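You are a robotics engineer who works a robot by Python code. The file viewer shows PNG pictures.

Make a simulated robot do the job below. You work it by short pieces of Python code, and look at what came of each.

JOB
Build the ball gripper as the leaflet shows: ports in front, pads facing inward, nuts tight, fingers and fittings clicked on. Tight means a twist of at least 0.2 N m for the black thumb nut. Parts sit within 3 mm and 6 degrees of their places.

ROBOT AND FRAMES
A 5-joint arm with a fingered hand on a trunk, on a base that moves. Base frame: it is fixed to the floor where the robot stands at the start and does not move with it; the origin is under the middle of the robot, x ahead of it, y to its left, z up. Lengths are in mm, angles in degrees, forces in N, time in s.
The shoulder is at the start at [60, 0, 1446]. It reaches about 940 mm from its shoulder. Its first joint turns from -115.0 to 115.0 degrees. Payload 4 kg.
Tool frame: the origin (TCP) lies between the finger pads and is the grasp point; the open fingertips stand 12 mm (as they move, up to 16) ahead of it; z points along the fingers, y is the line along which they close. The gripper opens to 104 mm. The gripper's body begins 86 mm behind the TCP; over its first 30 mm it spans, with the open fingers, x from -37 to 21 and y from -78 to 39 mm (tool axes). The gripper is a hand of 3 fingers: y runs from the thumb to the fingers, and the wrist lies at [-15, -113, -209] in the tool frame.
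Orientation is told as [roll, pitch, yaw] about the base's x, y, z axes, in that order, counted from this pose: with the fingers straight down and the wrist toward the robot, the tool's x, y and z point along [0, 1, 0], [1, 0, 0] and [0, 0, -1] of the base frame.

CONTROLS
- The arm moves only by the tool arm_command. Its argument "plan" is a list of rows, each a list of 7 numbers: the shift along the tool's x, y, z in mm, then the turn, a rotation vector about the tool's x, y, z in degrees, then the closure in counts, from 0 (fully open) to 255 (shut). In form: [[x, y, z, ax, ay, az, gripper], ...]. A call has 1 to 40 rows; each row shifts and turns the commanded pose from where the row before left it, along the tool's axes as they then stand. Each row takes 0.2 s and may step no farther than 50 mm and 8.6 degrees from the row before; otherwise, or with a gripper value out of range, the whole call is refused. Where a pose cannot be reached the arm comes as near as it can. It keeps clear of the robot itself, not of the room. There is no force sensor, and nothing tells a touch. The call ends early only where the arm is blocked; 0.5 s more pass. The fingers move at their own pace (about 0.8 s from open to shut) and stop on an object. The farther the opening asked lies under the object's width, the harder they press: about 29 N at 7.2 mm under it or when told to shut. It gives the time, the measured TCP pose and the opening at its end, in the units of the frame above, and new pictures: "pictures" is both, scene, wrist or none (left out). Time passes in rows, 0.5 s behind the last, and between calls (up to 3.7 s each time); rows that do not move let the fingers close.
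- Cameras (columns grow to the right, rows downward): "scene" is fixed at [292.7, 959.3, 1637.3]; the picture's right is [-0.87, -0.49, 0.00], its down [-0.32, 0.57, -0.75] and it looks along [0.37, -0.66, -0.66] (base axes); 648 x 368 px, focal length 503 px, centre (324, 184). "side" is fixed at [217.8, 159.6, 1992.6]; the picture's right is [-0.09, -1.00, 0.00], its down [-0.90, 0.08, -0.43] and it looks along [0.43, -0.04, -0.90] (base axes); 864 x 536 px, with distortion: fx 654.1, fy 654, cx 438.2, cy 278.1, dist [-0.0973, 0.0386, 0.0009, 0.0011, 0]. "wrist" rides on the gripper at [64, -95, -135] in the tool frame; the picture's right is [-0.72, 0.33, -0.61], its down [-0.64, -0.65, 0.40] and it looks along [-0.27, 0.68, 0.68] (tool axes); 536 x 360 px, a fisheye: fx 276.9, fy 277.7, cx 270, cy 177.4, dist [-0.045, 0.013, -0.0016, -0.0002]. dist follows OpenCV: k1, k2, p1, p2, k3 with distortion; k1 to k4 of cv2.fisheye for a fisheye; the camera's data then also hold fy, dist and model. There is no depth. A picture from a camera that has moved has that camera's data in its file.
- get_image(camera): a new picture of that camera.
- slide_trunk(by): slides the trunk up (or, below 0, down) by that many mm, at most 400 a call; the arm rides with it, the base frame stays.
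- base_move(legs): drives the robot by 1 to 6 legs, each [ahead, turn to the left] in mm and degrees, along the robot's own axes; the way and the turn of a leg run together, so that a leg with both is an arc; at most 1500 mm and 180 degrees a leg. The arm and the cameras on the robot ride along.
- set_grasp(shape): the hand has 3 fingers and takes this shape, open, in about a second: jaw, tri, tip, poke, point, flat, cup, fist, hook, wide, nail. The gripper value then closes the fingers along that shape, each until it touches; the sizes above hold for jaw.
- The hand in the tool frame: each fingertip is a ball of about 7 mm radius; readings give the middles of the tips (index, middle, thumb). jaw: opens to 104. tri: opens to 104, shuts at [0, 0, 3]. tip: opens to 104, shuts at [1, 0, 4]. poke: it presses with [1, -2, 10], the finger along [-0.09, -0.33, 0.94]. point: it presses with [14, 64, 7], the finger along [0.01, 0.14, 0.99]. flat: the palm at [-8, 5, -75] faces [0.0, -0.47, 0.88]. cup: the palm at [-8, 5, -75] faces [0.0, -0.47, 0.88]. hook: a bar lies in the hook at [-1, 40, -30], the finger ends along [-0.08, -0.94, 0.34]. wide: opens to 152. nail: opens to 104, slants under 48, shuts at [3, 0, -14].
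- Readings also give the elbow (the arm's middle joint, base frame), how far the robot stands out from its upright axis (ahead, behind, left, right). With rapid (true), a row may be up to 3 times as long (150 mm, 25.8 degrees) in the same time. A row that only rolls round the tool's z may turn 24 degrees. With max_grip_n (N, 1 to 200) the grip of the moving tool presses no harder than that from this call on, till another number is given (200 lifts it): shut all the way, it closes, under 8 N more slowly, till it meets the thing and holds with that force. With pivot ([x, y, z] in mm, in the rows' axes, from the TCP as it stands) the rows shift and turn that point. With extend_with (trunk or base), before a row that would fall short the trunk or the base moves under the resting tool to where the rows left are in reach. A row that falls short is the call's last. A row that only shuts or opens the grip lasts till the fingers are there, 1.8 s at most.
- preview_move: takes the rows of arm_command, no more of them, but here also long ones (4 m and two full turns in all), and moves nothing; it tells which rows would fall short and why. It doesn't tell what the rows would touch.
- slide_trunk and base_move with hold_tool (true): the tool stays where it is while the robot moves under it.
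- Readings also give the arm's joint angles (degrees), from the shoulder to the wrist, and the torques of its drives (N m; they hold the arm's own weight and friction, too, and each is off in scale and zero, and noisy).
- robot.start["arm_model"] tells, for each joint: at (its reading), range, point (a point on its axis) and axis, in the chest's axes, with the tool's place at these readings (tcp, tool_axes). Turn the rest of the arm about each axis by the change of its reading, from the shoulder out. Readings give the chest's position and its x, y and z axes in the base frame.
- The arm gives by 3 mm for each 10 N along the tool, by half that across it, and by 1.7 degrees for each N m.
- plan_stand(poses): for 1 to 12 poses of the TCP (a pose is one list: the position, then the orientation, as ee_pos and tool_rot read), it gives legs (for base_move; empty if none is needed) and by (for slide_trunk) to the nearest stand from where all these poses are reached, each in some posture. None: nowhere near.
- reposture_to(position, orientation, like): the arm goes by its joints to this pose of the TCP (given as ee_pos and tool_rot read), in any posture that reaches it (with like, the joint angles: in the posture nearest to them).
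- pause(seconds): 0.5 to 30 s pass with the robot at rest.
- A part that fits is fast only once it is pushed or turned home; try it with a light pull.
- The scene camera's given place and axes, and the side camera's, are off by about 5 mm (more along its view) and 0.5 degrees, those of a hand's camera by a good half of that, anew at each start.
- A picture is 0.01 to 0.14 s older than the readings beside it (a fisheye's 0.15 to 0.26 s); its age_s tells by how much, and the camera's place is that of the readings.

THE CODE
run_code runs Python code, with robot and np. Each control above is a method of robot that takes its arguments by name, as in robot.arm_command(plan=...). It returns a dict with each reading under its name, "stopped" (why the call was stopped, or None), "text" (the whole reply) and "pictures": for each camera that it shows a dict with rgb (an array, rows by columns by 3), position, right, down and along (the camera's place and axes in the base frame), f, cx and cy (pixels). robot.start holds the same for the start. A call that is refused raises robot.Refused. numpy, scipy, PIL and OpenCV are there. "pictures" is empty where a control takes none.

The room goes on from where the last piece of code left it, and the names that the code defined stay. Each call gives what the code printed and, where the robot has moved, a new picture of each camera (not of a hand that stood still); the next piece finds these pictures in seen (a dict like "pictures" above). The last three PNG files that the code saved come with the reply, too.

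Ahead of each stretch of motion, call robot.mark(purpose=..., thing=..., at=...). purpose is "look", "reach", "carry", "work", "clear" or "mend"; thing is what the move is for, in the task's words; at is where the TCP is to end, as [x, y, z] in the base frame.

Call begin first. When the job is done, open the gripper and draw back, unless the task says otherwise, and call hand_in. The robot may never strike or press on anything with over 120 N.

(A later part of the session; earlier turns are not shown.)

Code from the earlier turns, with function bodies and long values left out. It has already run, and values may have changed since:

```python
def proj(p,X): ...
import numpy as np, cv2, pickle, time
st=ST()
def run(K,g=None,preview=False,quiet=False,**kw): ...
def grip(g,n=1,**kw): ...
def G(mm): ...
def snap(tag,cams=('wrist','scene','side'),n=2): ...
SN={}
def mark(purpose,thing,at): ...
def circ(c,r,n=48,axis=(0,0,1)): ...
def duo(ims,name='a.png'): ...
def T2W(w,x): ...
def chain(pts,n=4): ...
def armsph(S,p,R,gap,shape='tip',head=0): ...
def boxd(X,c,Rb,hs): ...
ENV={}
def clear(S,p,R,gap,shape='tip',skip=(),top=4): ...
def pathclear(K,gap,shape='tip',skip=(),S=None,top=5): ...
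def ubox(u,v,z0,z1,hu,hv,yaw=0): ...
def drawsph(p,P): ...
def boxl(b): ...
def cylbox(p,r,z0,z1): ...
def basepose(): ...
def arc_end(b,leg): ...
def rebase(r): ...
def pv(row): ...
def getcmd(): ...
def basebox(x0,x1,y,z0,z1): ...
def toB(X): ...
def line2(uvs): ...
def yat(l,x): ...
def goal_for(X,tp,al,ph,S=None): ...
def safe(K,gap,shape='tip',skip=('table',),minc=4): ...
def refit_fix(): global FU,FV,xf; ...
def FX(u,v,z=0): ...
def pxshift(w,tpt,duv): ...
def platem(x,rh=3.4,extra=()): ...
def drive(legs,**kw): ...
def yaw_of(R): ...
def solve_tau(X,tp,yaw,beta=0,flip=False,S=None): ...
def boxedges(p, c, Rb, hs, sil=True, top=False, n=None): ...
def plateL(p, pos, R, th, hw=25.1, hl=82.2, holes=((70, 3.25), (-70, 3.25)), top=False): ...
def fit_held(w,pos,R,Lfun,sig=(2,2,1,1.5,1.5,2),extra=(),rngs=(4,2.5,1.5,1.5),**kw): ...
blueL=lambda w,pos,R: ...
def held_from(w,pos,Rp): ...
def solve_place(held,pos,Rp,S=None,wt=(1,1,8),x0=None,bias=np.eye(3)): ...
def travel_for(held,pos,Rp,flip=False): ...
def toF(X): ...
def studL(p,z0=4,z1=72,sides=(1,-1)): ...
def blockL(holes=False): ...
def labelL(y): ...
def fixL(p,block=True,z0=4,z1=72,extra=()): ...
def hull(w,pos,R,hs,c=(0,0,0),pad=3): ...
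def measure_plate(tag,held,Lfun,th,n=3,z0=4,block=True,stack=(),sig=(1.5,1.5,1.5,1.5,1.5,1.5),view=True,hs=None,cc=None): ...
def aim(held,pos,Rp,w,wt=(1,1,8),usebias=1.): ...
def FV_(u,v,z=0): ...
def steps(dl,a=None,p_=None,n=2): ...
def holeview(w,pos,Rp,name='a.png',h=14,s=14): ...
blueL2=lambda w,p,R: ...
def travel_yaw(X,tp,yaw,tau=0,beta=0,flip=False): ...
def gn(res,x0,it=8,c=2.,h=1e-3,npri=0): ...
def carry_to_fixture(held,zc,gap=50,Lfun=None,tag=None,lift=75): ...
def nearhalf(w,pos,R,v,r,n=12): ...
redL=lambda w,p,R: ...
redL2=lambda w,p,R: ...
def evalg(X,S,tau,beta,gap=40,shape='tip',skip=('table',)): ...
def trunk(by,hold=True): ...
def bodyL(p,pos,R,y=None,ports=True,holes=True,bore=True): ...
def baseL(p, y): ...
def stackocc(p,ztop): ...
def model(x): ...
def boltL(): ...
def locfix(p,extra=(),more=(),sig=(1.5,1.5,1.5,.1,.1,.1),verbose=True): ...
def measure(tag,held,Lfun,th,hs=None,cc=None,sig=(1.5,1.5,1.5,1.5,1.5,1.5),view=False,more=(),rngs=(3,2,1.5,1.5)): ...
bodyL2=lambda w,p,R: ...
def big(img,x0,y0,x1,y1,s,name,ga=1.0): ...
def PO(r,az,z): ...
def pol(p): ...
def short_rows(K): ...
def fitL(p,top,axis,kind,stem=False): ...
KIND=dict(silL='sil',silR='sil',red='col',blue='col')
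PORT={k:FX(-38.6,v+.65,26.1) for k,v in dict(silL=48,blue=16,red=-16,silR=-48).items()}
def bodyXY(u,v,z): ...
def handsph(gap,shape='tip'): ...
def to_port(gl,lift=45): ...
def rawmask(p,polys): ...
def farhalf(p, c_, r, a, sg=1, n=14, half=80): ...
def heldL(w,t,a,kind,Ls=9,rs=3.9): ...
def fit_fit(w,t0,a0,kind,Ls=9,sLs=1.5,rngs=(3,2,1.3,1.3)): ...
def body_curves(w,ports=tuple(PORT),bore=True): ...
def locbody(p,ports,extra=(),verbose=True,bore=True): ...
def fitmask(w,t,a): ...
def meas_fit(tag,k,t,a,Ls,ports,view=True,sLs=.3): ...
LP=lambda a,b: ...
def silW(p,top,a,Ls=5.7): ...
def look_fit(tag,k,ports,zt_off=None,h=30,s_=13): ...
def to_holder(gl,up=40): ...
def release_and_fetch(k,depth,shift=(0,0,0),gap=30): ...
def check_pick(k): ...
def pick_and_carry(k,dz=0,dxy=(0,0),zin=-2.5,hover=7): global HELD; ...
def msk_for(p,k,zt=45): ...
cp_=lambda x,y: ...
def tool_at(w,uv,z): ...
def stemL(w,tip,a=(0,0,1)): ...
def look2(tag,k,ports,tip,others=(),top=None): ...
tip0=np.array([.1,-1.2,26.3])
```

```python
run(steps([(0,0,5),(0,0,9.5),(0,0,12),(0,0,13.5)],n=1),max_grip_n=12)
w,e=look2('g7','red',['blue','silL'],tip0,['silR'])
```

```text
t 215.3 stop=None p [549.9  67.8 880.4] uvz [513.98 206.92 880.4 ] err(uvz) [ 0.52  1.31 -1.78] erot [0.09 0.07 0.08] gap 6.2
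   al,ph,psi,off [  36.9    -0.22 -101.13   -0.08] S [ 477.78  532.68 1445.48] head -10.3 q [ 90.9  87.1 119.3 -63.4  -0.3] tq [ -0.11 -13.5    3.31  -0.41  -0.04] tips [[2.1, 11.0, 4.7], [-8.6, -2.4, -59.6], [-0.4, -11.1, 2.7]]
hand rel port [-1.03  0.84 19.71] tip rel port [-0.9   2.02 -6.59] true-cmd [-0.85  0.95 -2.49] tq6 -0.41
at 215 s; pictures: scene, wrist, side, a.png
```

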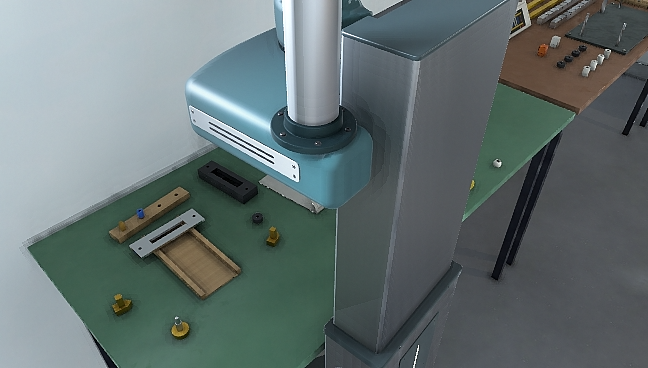

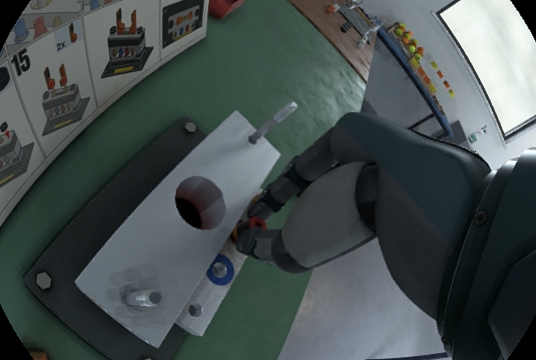

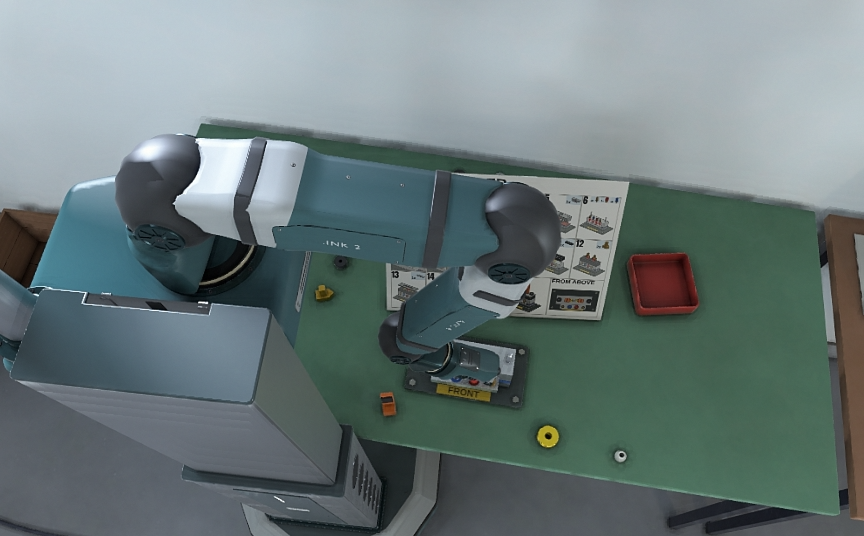

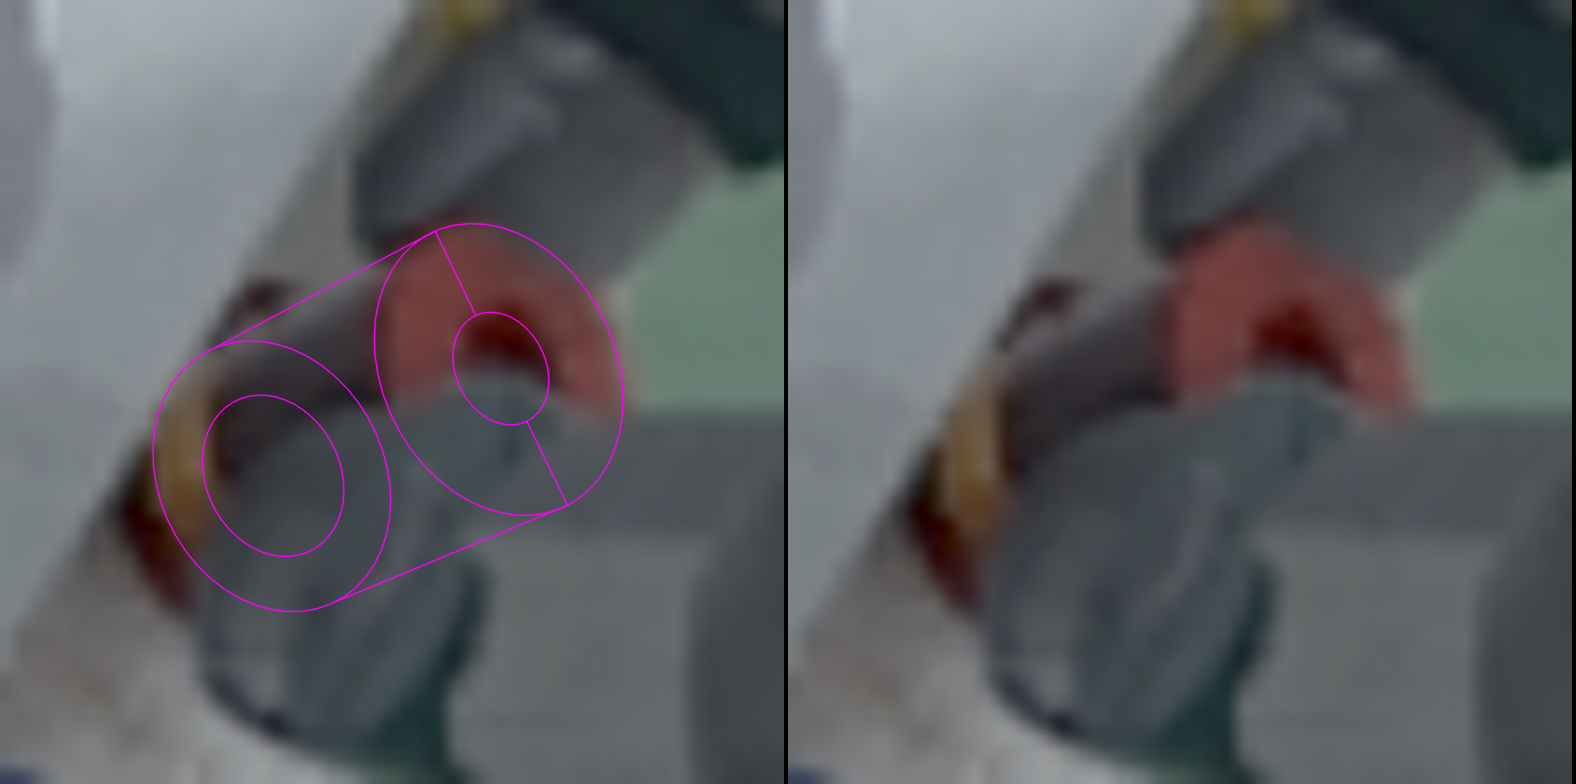

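```python
run(steps([(.3,-1,.3),(.5,-2,.8)],n=2))
w,e=look2('g8','red',['blue','silL'],tip0,['silR'])
```

```text
t 216.2 stop=None p [549.8  66.4 880.9] uvz [514.24 205.54 880.9 ] err(uvz) [ 0.29  1.93 -2.08] erot [0.19 0.15 0.11] gap 5.7
   al,ph,psi,off [  36.8    -0.25 -100.99   -0.19] S [ 477.56  533.13 1445.48] head -10.3 q [ 90.9  86.8 119.3 -62.9  -0.3] tq [  0.52 -15.31   1.71  -0.92  -0.04] tips [[2.1, 11.0, 4.7], [-8.6, -2.4, -59.6], [-0.1, -11.9, 2.7]]
hand rel port [-0.85  0.45 20.18] tip rel port [-0.73  1.67 -6.12] true-cmd [-1.18  2.55 -2.82] tq6 -0.92
at 216 s; pictures: scene, wrist, side, a.png
```

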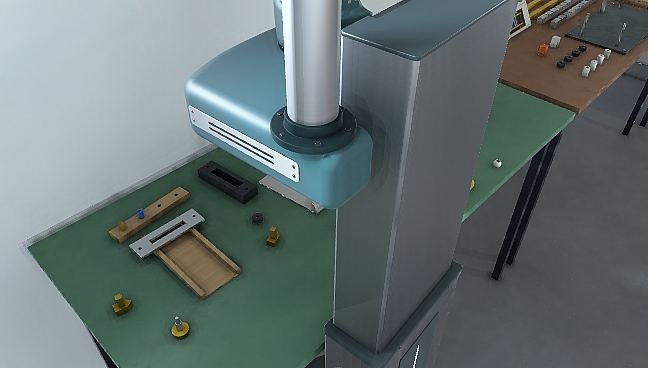

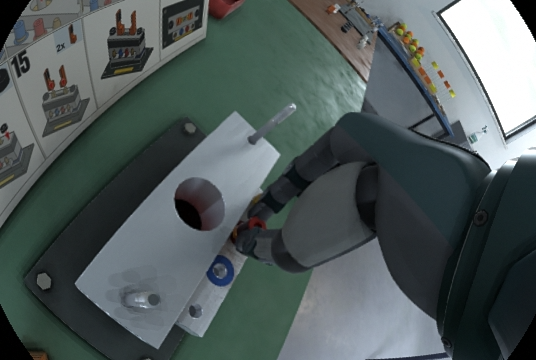

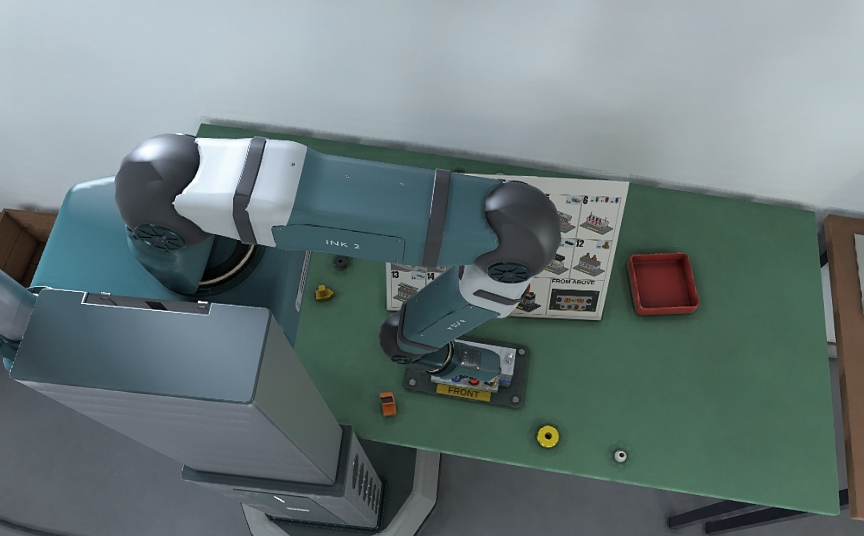

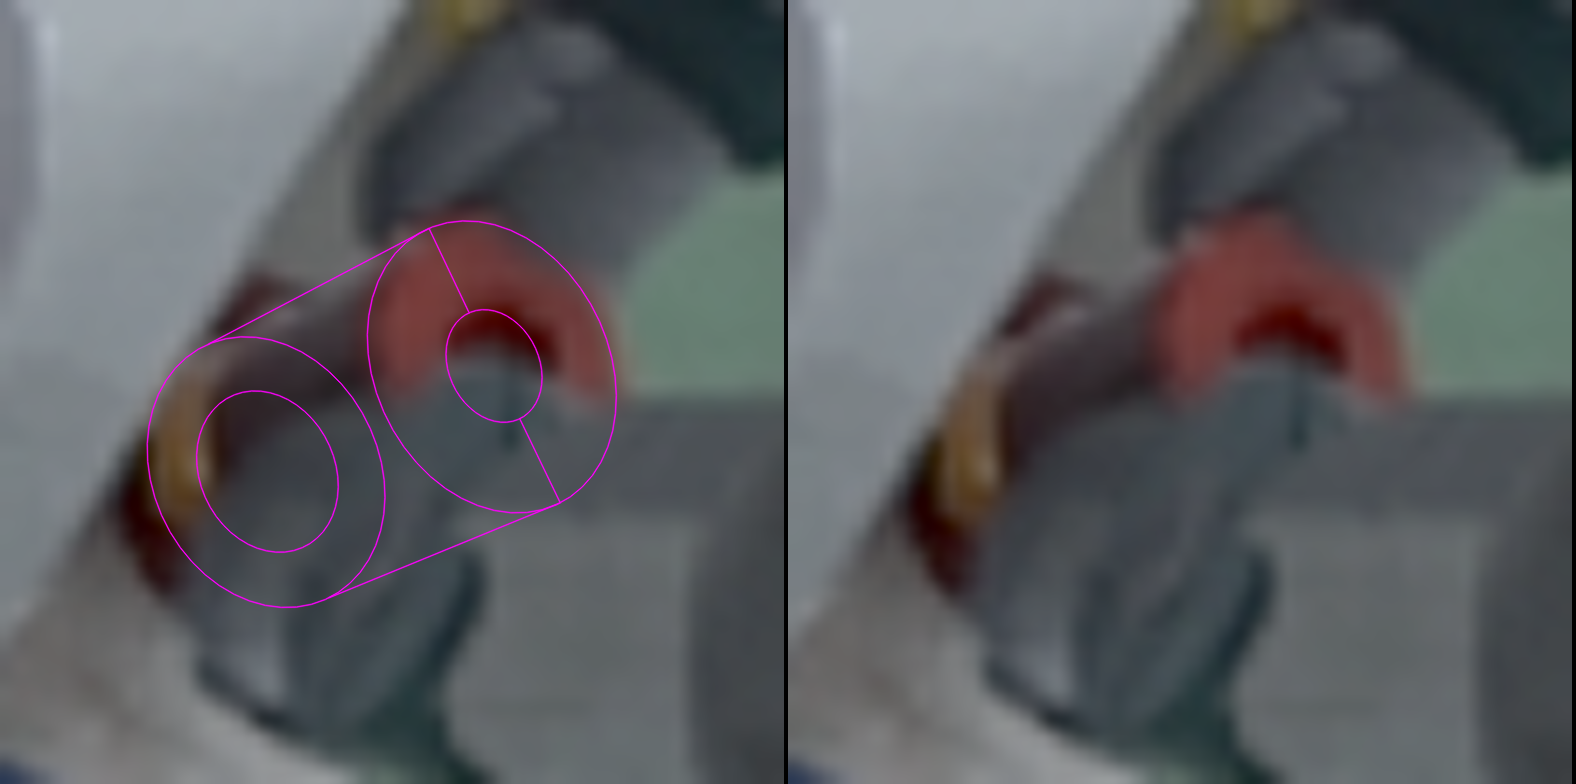

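```python
HELD=None
ENV['redp']=cylbox(PORT['red'],6.5,860,879.5)
w,top=release_and_fetch('blue',0.2,shift=(0,3,0),gap=22)
big(SN['pblue']['side']['rgb'],415,325,525,410,12,'b.png',.7)
```

```text
clear [(16.2, 'studL', 'index', 4), (27.6, 'studR', 'index', 0), (28.4, 'leaflet', 'index', 10), (49.4, 'f1', 'thumb', 7)] reach 533 n 24 OK (array([-14.,  80.,  93., -89.,  -0.]), array([ 91.,  92., 139., -41.,  -0.]))
every row is in reach
t 222.0 stop=None p [1065.2  439.9  838.1] uvz [916.27 699.01 838.1 ] err(uvz) [1.09 0.47 0.11] erot [ 0.03 -0.09 -0.1 ] gap 31.7
   al,ph,psi,off [37.1   0.08  3.9  -0.06] S [ 477.57  533.85 1445.4 ] head -10.3 q [-14.1  90.7  92.7 -40.5   0.1] tq [ -0.19 -17.22  -1.45  -0.69   0.  ] tips [[-0.1, 22.9, 3.6], [-9.5, -2.8, -46.5], [0.3, -23.9, 3.3]]
efit [-0.64 -1.4   0.  ] sd [0.12 0.08 0.1 ] n 50 med|e| 0.07
top in tool [-1.7   0.29  3.21]
at 222 s; pictures: scene, wrist, side, a.png, b.png
```

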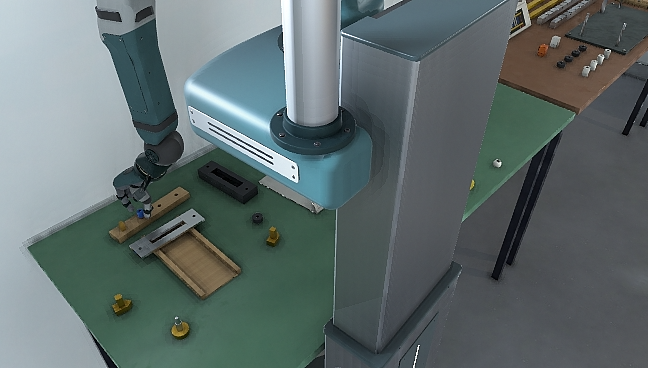

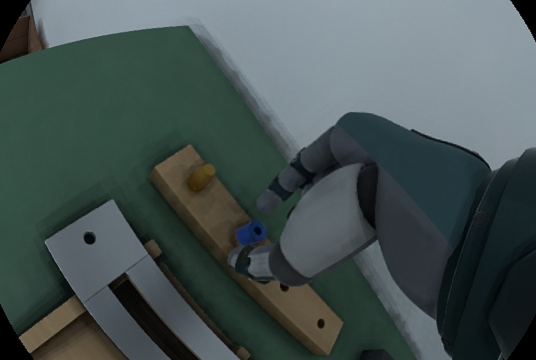

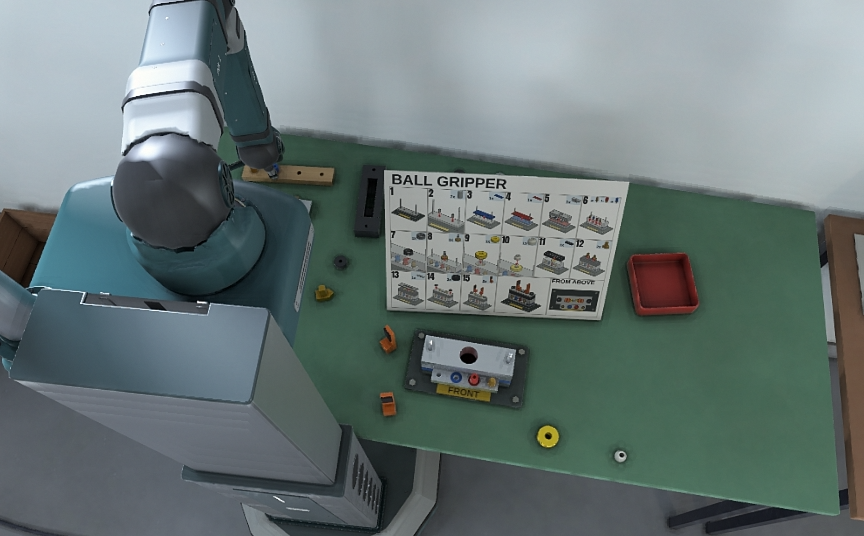

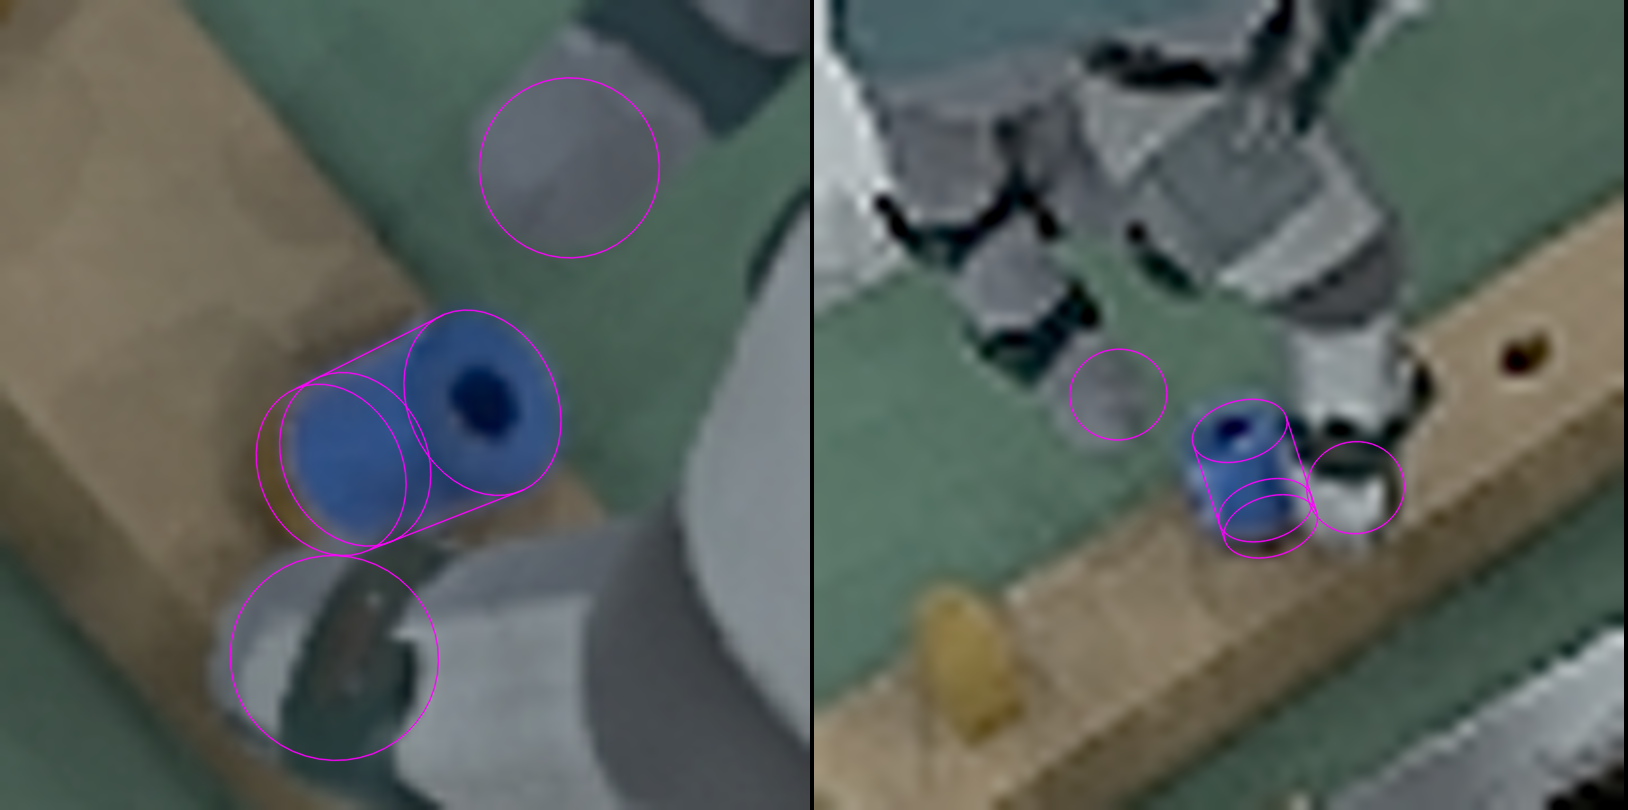

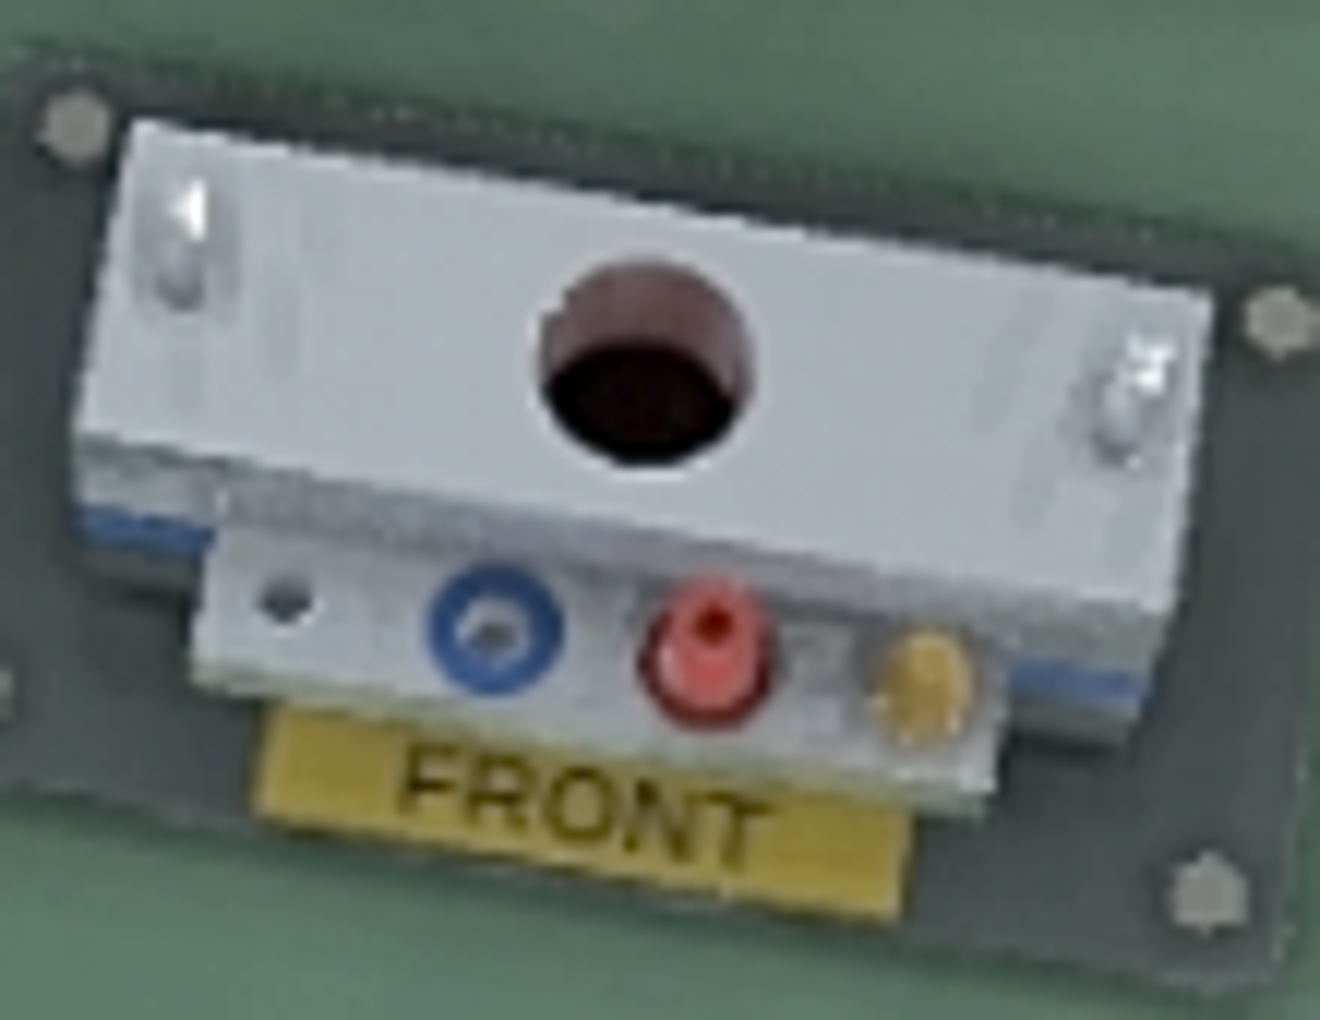

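```python
w0=pick_and_carry('blue',dz=-1.8,dxy=(-.6,-2.2),zin=-.6,hover=6)
def hover_view(tag,k,ports,others,tip,t0):
    s=snap(tag,('wrist',),n=5); p=s['wrist']
    w=locbody(p,ports,[msk_for(p,k)]+[msk_for(p,o,25) for o in others])
    print('hand rel port',toF(w['tp'])-toF(PORT[k]),'true-cmd',toF(w['tp'])-toF(st.cp),'tip rel port',toF(T2W(w,tip))-toF(PORT[k]))
    a=w['rgb'][208:252,220:272].astype(float); up=cv2.resize(a,None,fx=15,fy=15,interpolation=cv2.INTER_CUBIC)
    im=(np.clip(up/160,0,1)**.8*255).astype(np.uint8); im2=im.copy(); tw=T2W(w,t0)
    for L in stemL(w,tip)+[circ(PORT[k],4.17),circ(tw,2.7),circ(tw,7 if KIND[k]=='col' else 4)]: cv2.polylines(im2,[((proj(w,L)-[220,208]+.5)*15).round().astype(np.int32)],False,(255,0,255),1)
    duo([im,im2]); return w
tip0=np.array([0,-1,28.8]); t0=np.array([-1,1,-.6])
w=hover_view('h1','blue',['silL'],['red','silR'],tip0,t0)
J=np.array([proj(w,T2W(w,tip0+e_))[0]-proj(w,T2W(w,tip0))[0] for e_ in np.eye(3)]).T; print(J)
```

```text
t 225.1 stop=None p [1063.5  440.1  835.5] uvz [914.58 698.76 835.5 ] err(uvz) [ 1.28  1.5  -0.69] erot [ 0.13 -0.06  0.01] gap 10.1
   al,ph,psi,off [37.1   0.15  3.91  0.01] S [ 477.7   533.78 1445.39] head -10.3 q [-14.2  91.   92.8 -40.9   0.1] tq [ -0.41 -16.51  -1.43  -0.61   0.03] tips [[0.9, 12.0, 4.0], [-9.3, -3.1, -51.8], [0.2, -12.6, 3.4]]
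clear [(4.8, 'ledge', 'held', 22), (4.9, 'redp', 'index', 22), (6.0, 'stack', 'held', 22), (22.1, 'studL', 'index', 17)] reach 519 n 25 OK (array([-14.,  79.,  96., -89.,  -0.]), array([ 92.,  91., 140., -41.,   0.]))
every row is in reach
t 230.5 stop=None p [555.   98.5 893.7] uvz [511.01 237.9  893.7 ] err(uvz) [-1.42  1.29  0.82] erot [ 0.1   0.01 -0.06] gap 10.2
   al,ph,psi,off [  36.9    -0.22 -101.47    0.16] S [ 477.58  533.44 1445.4 ] head -10.3 q [ 91.   87.3 124.5 -68.8   0. ] tq [ -0.25 -12.68   1.87  -0.57   0.03] tips [[0.9, 12.0, 4.0], [-8.5, -2.5, -59.4], [1.0, -11.0, 2.9]]
efit [ 0.23  1.13 -0.24 -0.14  0.01 -0.15] sd [0.05 0.07 0.12 0.05 0.06 0.03] n 243 med|e| 0.17
hand rel port [-2.66  1.33 33.47] true-cmd [-1.48  2.44  0.57] tip rel port [-2.71  2.31  4.67]
[[-1.05  0.55 -0.71]
 [-0.81 -1.07  0.31]]
at 231 s; pictures: scene, wrist, side, a.png
```

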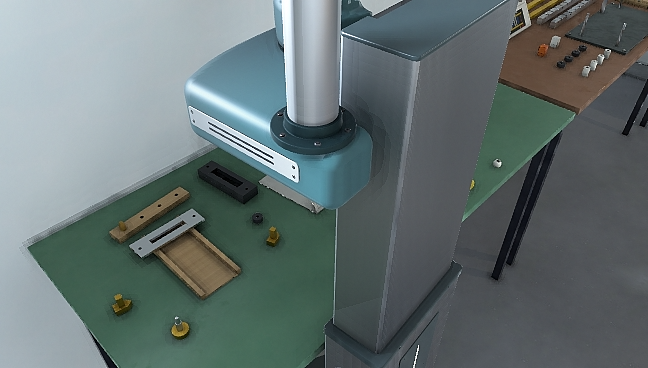

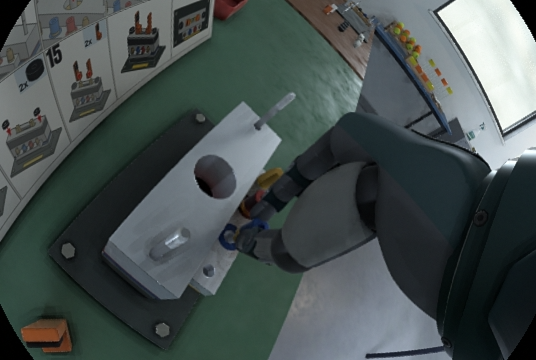

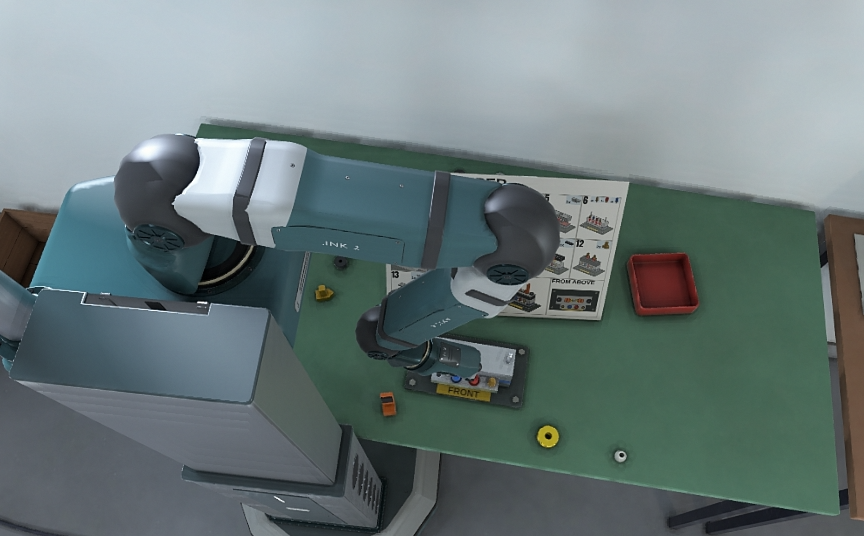

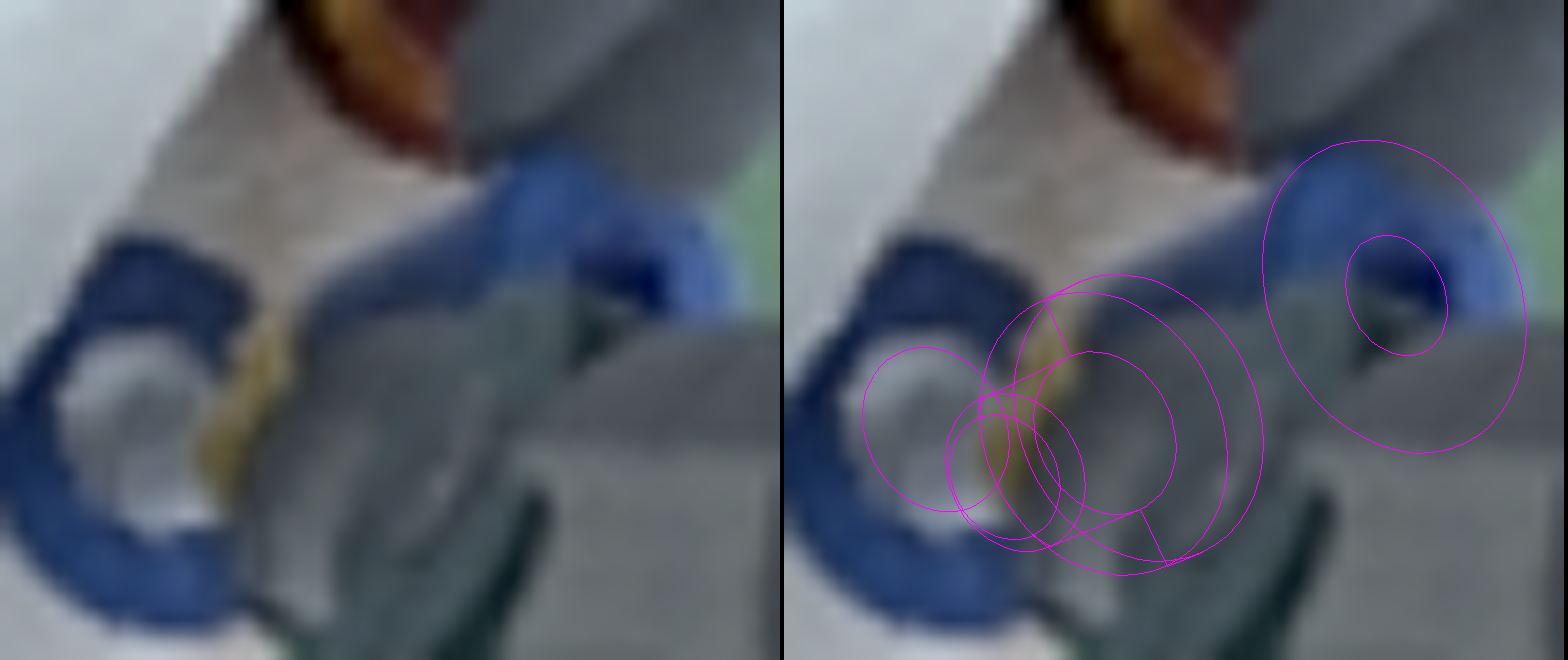

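```python
tip0=np.array([-.7,.15,27.8])
run(steps([(2.2,-.9,-1.2),(3.2,-1.3,-3),(3.2,-1.3,-5.5),(3.2,-1.3,-8.8)],n=2))
w,e=look2('h2','blue',['silL'],tip0,['silR','red'])
```

```text
t 231.8 stop=None p [559.   95.5 884.3] uvz [515.65 236.03 884.3 ] err(uvz) [0.02 0.72 0.22] erot [ 0.01 -0.18 -0.15] gap 10.2
   al,ph,psi,off [  37.     0.2 -100.6    0.1] S [ 477.55  533.54 1445.4 ] head -10.3 q [ 90.3  88.6 123.  -68.5   0.3] tq [ -0.49 -13.75   1.71  -0.66   0.05] tips [[0.9, 12.0, 4.0], [-8.5, -2.5, -59.4], [1.0, -11.0, 2.9]]
hand rel port [ 1.25  0.53 25.14] tip rel port [ 0.64  0.28 -2.67] true-cmd [-0.77  2.94  1.04] tq6 -0.66
at 232 s; pictures: scene, wrist, side, a.png
```

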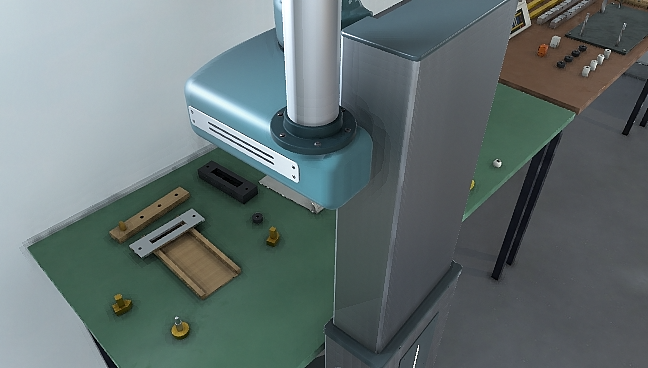

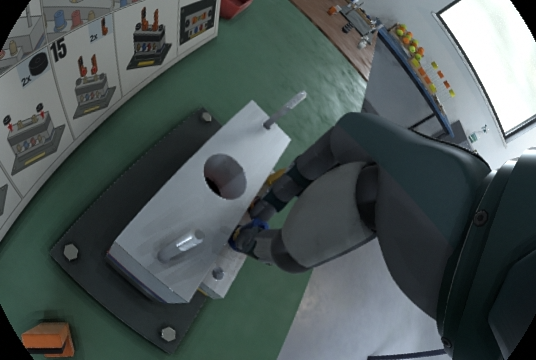

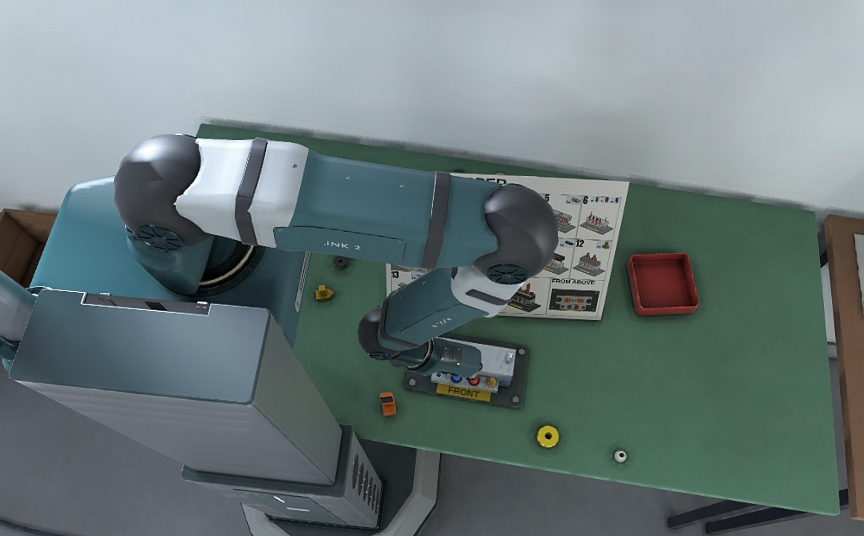

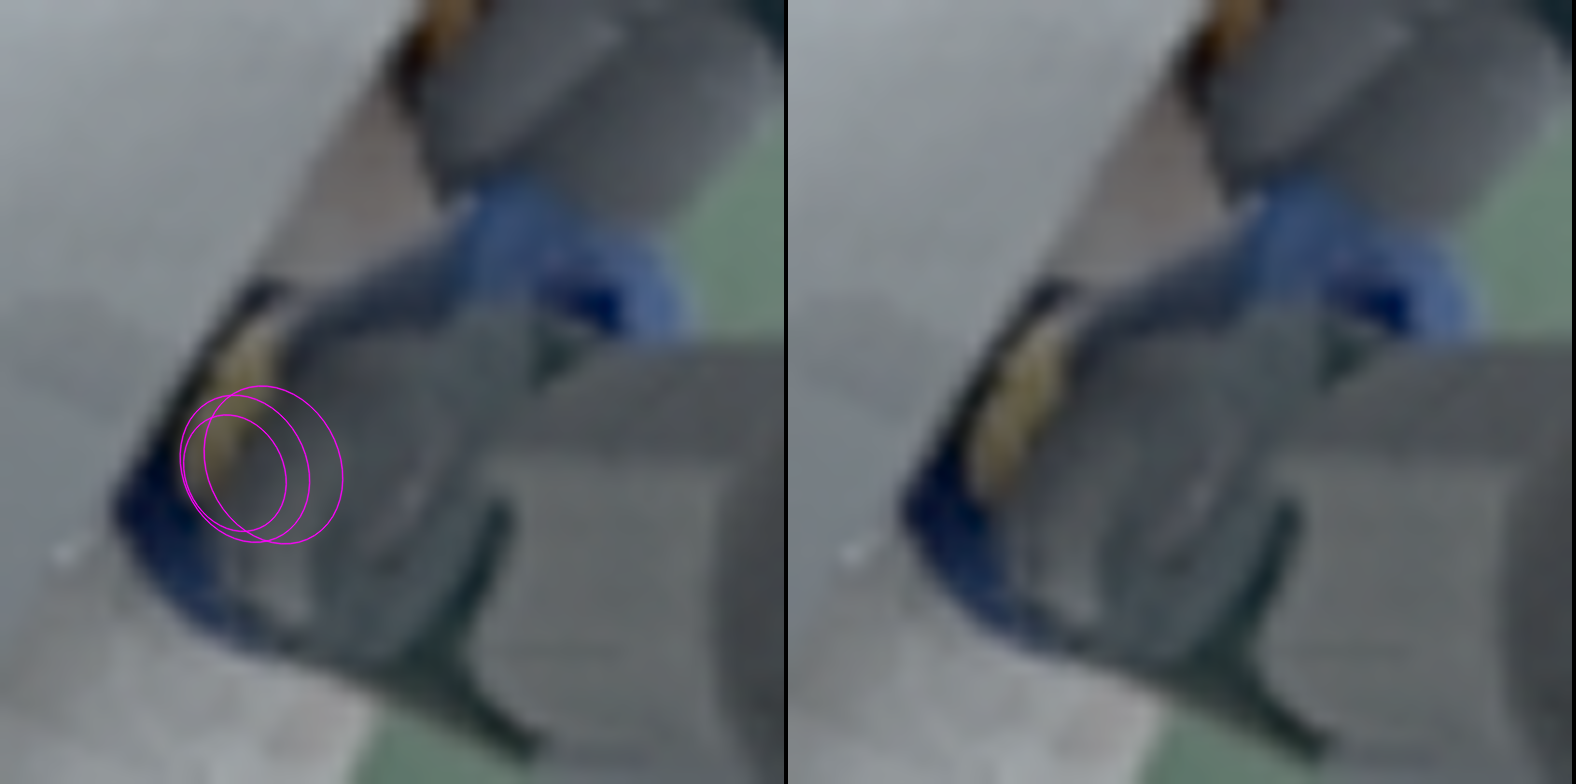

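```python
run(steps([(-.3,0,-2.5),(-.5,0,-5)],n=0),quiet=True); print(st.tq[5])
if st.tq[5]<0:
    mark('work','blue fitting',st.cp+[0,0,-11])
    run(steps([(0,0,-1),(0,.2,-4.5),(0,.5,-8.5),(0,.7,-11.8)],n=1),g=255,max_grip_n=24)
w,e=look2('h3','blue',['silL'],tip0,['silR','red'])
```

```text
-0.59
t 234.2 stop=None p [560.3  94.9 874.8] uvz [517.06 235.78 874.8 ] err(uvz) [ 1.93 -0.23  7.52] erot [-0.28 -0.29 -0.06] gap 11.0
   al,ph,psi,off [  37.3     0.29 -100.57    0.16] S [ 478.32  535.31 1445.18] head -10.3 q [ 90.   90.6 120.9 -68.8   0.5] tq [ 0.86 -8.52  0.64  1.19 -0.3 ] tips [[1.5, 8.2, 1.4], [-8.5, -2.5, -59.4], [2.7, -9.0, 1.6]]
hand rel port [ 3.1   0.69 15.37] tip rel port [  2.52   0.28 -12.43] true-cmd [1.58 2.4  8.07] tq6 1.19
at 234 s; pictures: scene, wrist, side, a.png
```

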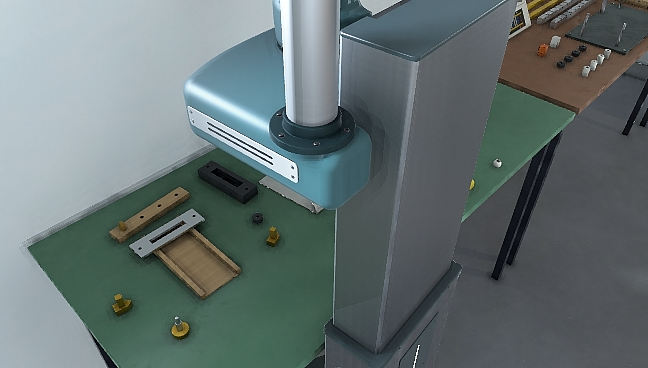

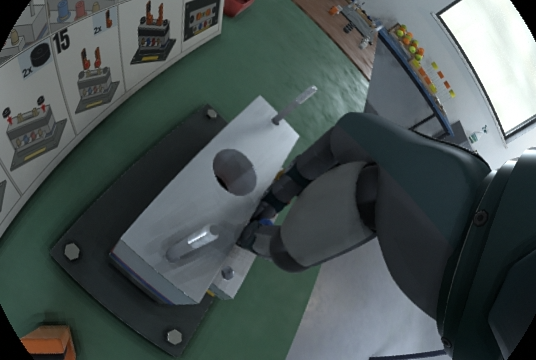

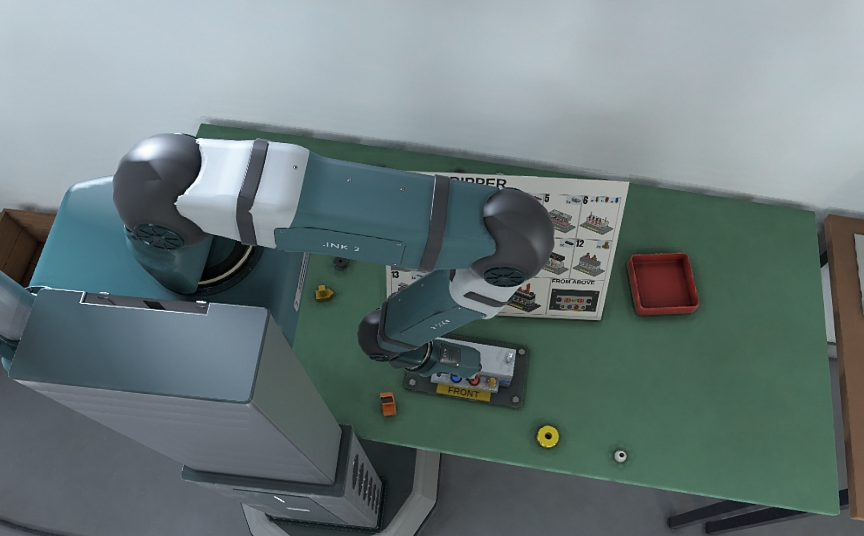

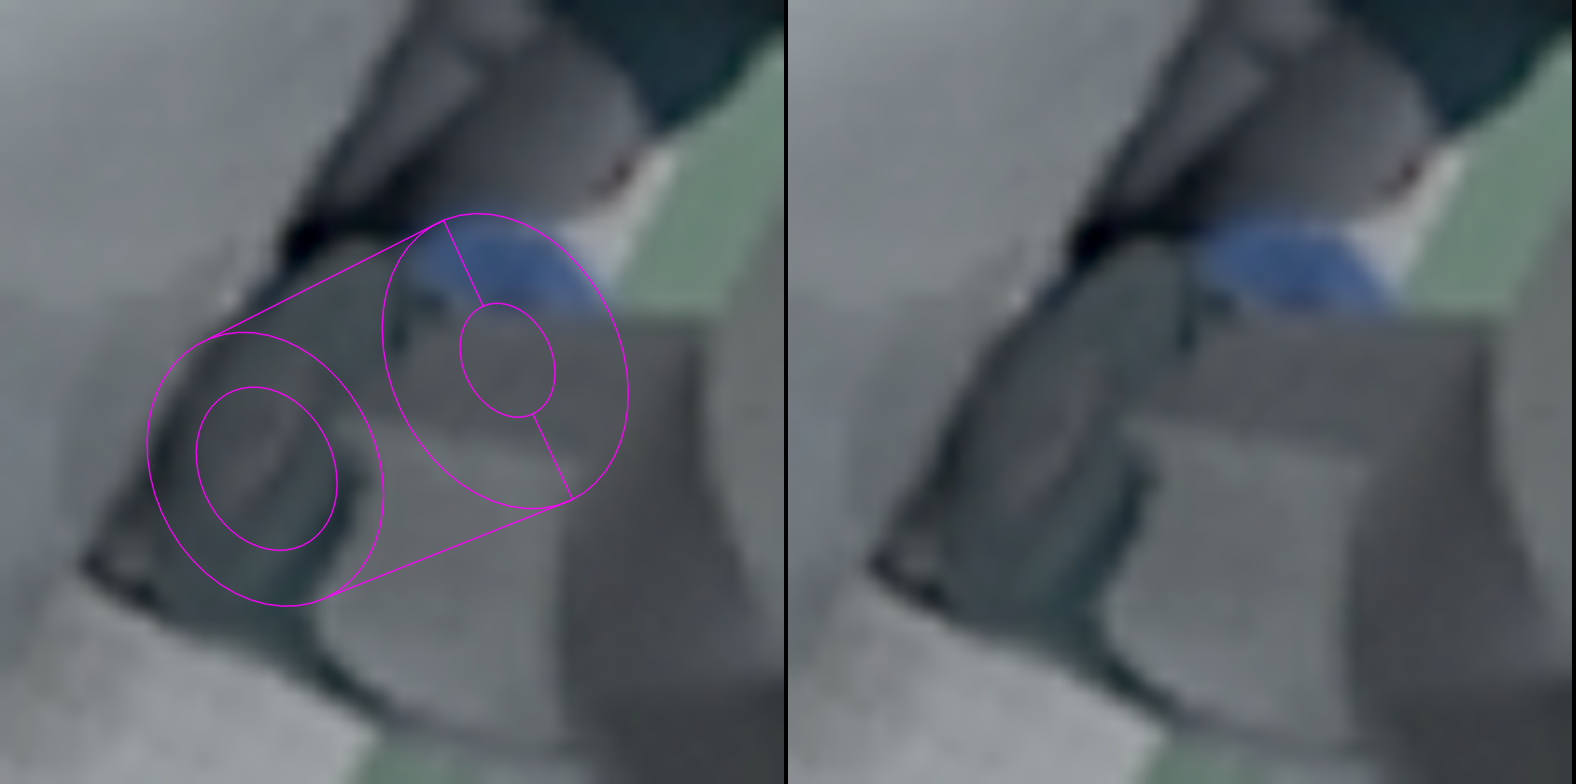

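```python
run(steps([(-.5,0,5),(-1.2,-.5,9.5),(-1.5,-1,12.5),(-1.5,-1.2,14.5)],n=2),max_grip_n=12)
w,e=look2('h4','blue',['silL'],tip0,['silR','red'])
```

```text
t 235.5 stop=None p [559.5  94.3 881.3] uvz [516.44 235.   881.3 ] err(uvz) [ 2.81  0.19 -0.48] erot [ 0.11 -0.2   0.21] gap 9.5
   al,ph,psi,off [  36.9    -0.04 -100.82    0.15] S [ 479.41  532.79 1445.54] head -10.3 q [ 90.3  89.2 122.1 -68.3   0.1] tq [  2.39 -15.24   1.78  -1.12  -0.27] tips [[1.3, 7.8, 3.1], [-8.5, -2.5, -59.4], [4.1, -7.5, 1.9]]
hand rel port [ 2.02 -0.37 20.46] tip rel port [ 1.35 -0.66 -7.34] true-cmd [ 2.    2.54 -1.34] tq6 -1.12
at 236 s; pictures: scene, wrist, side, a.png
```

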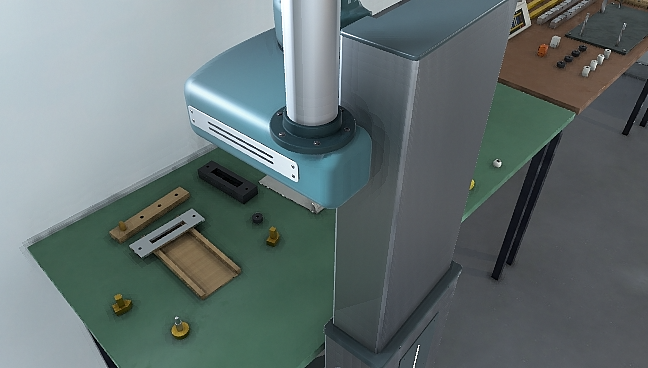

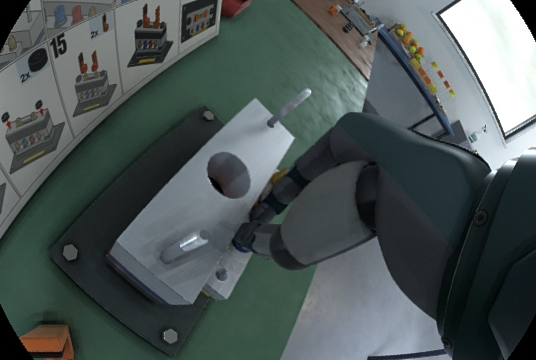

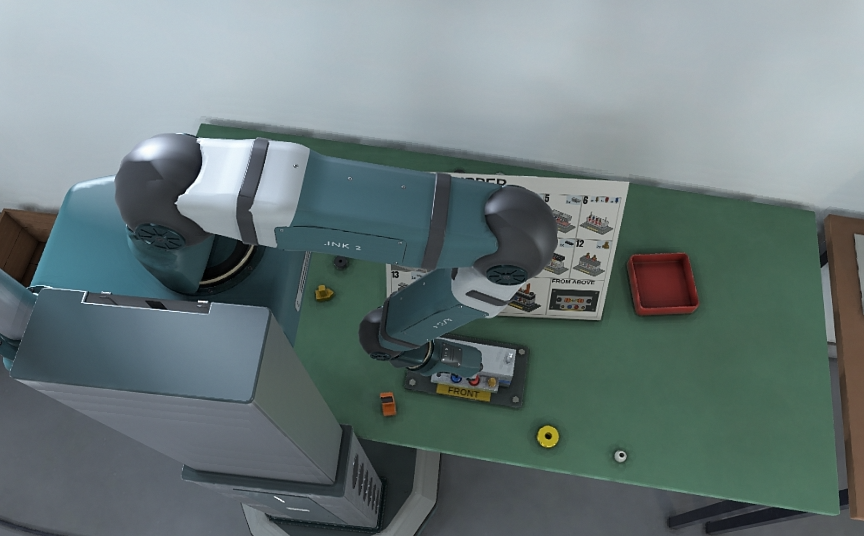

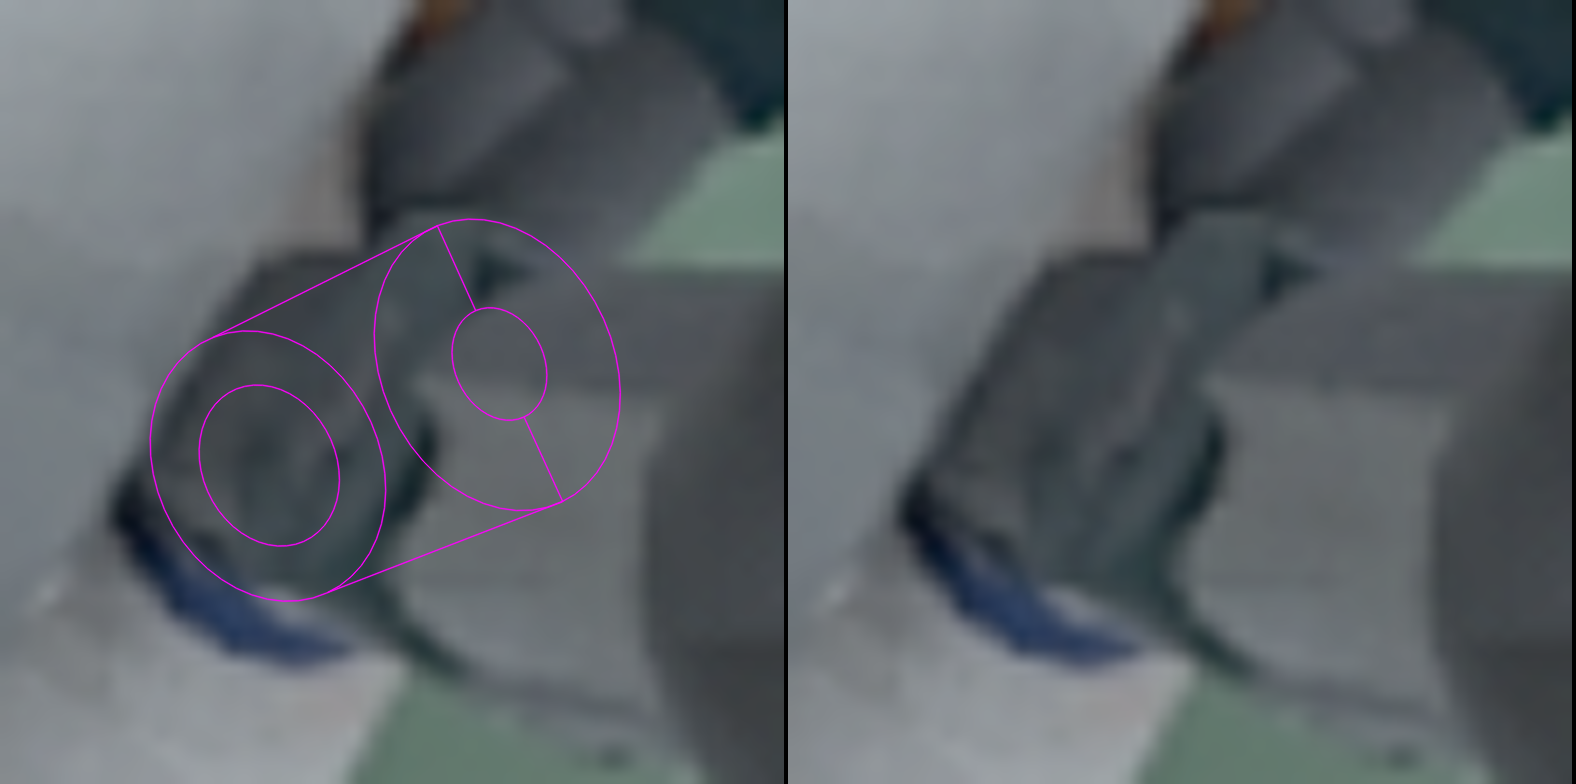

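```python
run(steps([(0,.3,-1),(0,.8,-1.5)],n=1),g=G(19),max_grip_n=8)
w,e=look2('h5','blue',['silL'],tip0,['silR','red'])
```

```text
t 236.6 stop=None p [556.7  94.6 880.8] uvz [513.66 234.57 880.8 ] err(uvz) [ 0.03 -1.04  0.52] erot [ 0.02 -0.34  0.06] gap 16.9
   al,ph,psi,off [  37.     -0.19 -101.11    0.27] S [ 477.67  533.86 1445.3 ] head -10.3 q [ 90.6  89.1 122.2 -68.3  -0.1] tq [ -0.13 -13.27   1.82  -0.66   0.01] tips [[0.9, 12.6, 2.8], [-8.5, -2.5, -59.4], [4.8, -13.7, 2.9]]
hand rel port [-0.35 -0.99 21.09] tip rel port [-1.03 -1.29 -6.71] true-cmd [-0.37  1.12  0.79] tq6 -0.66
at 237 s; pictures: scene, wrist, side, a.png
```

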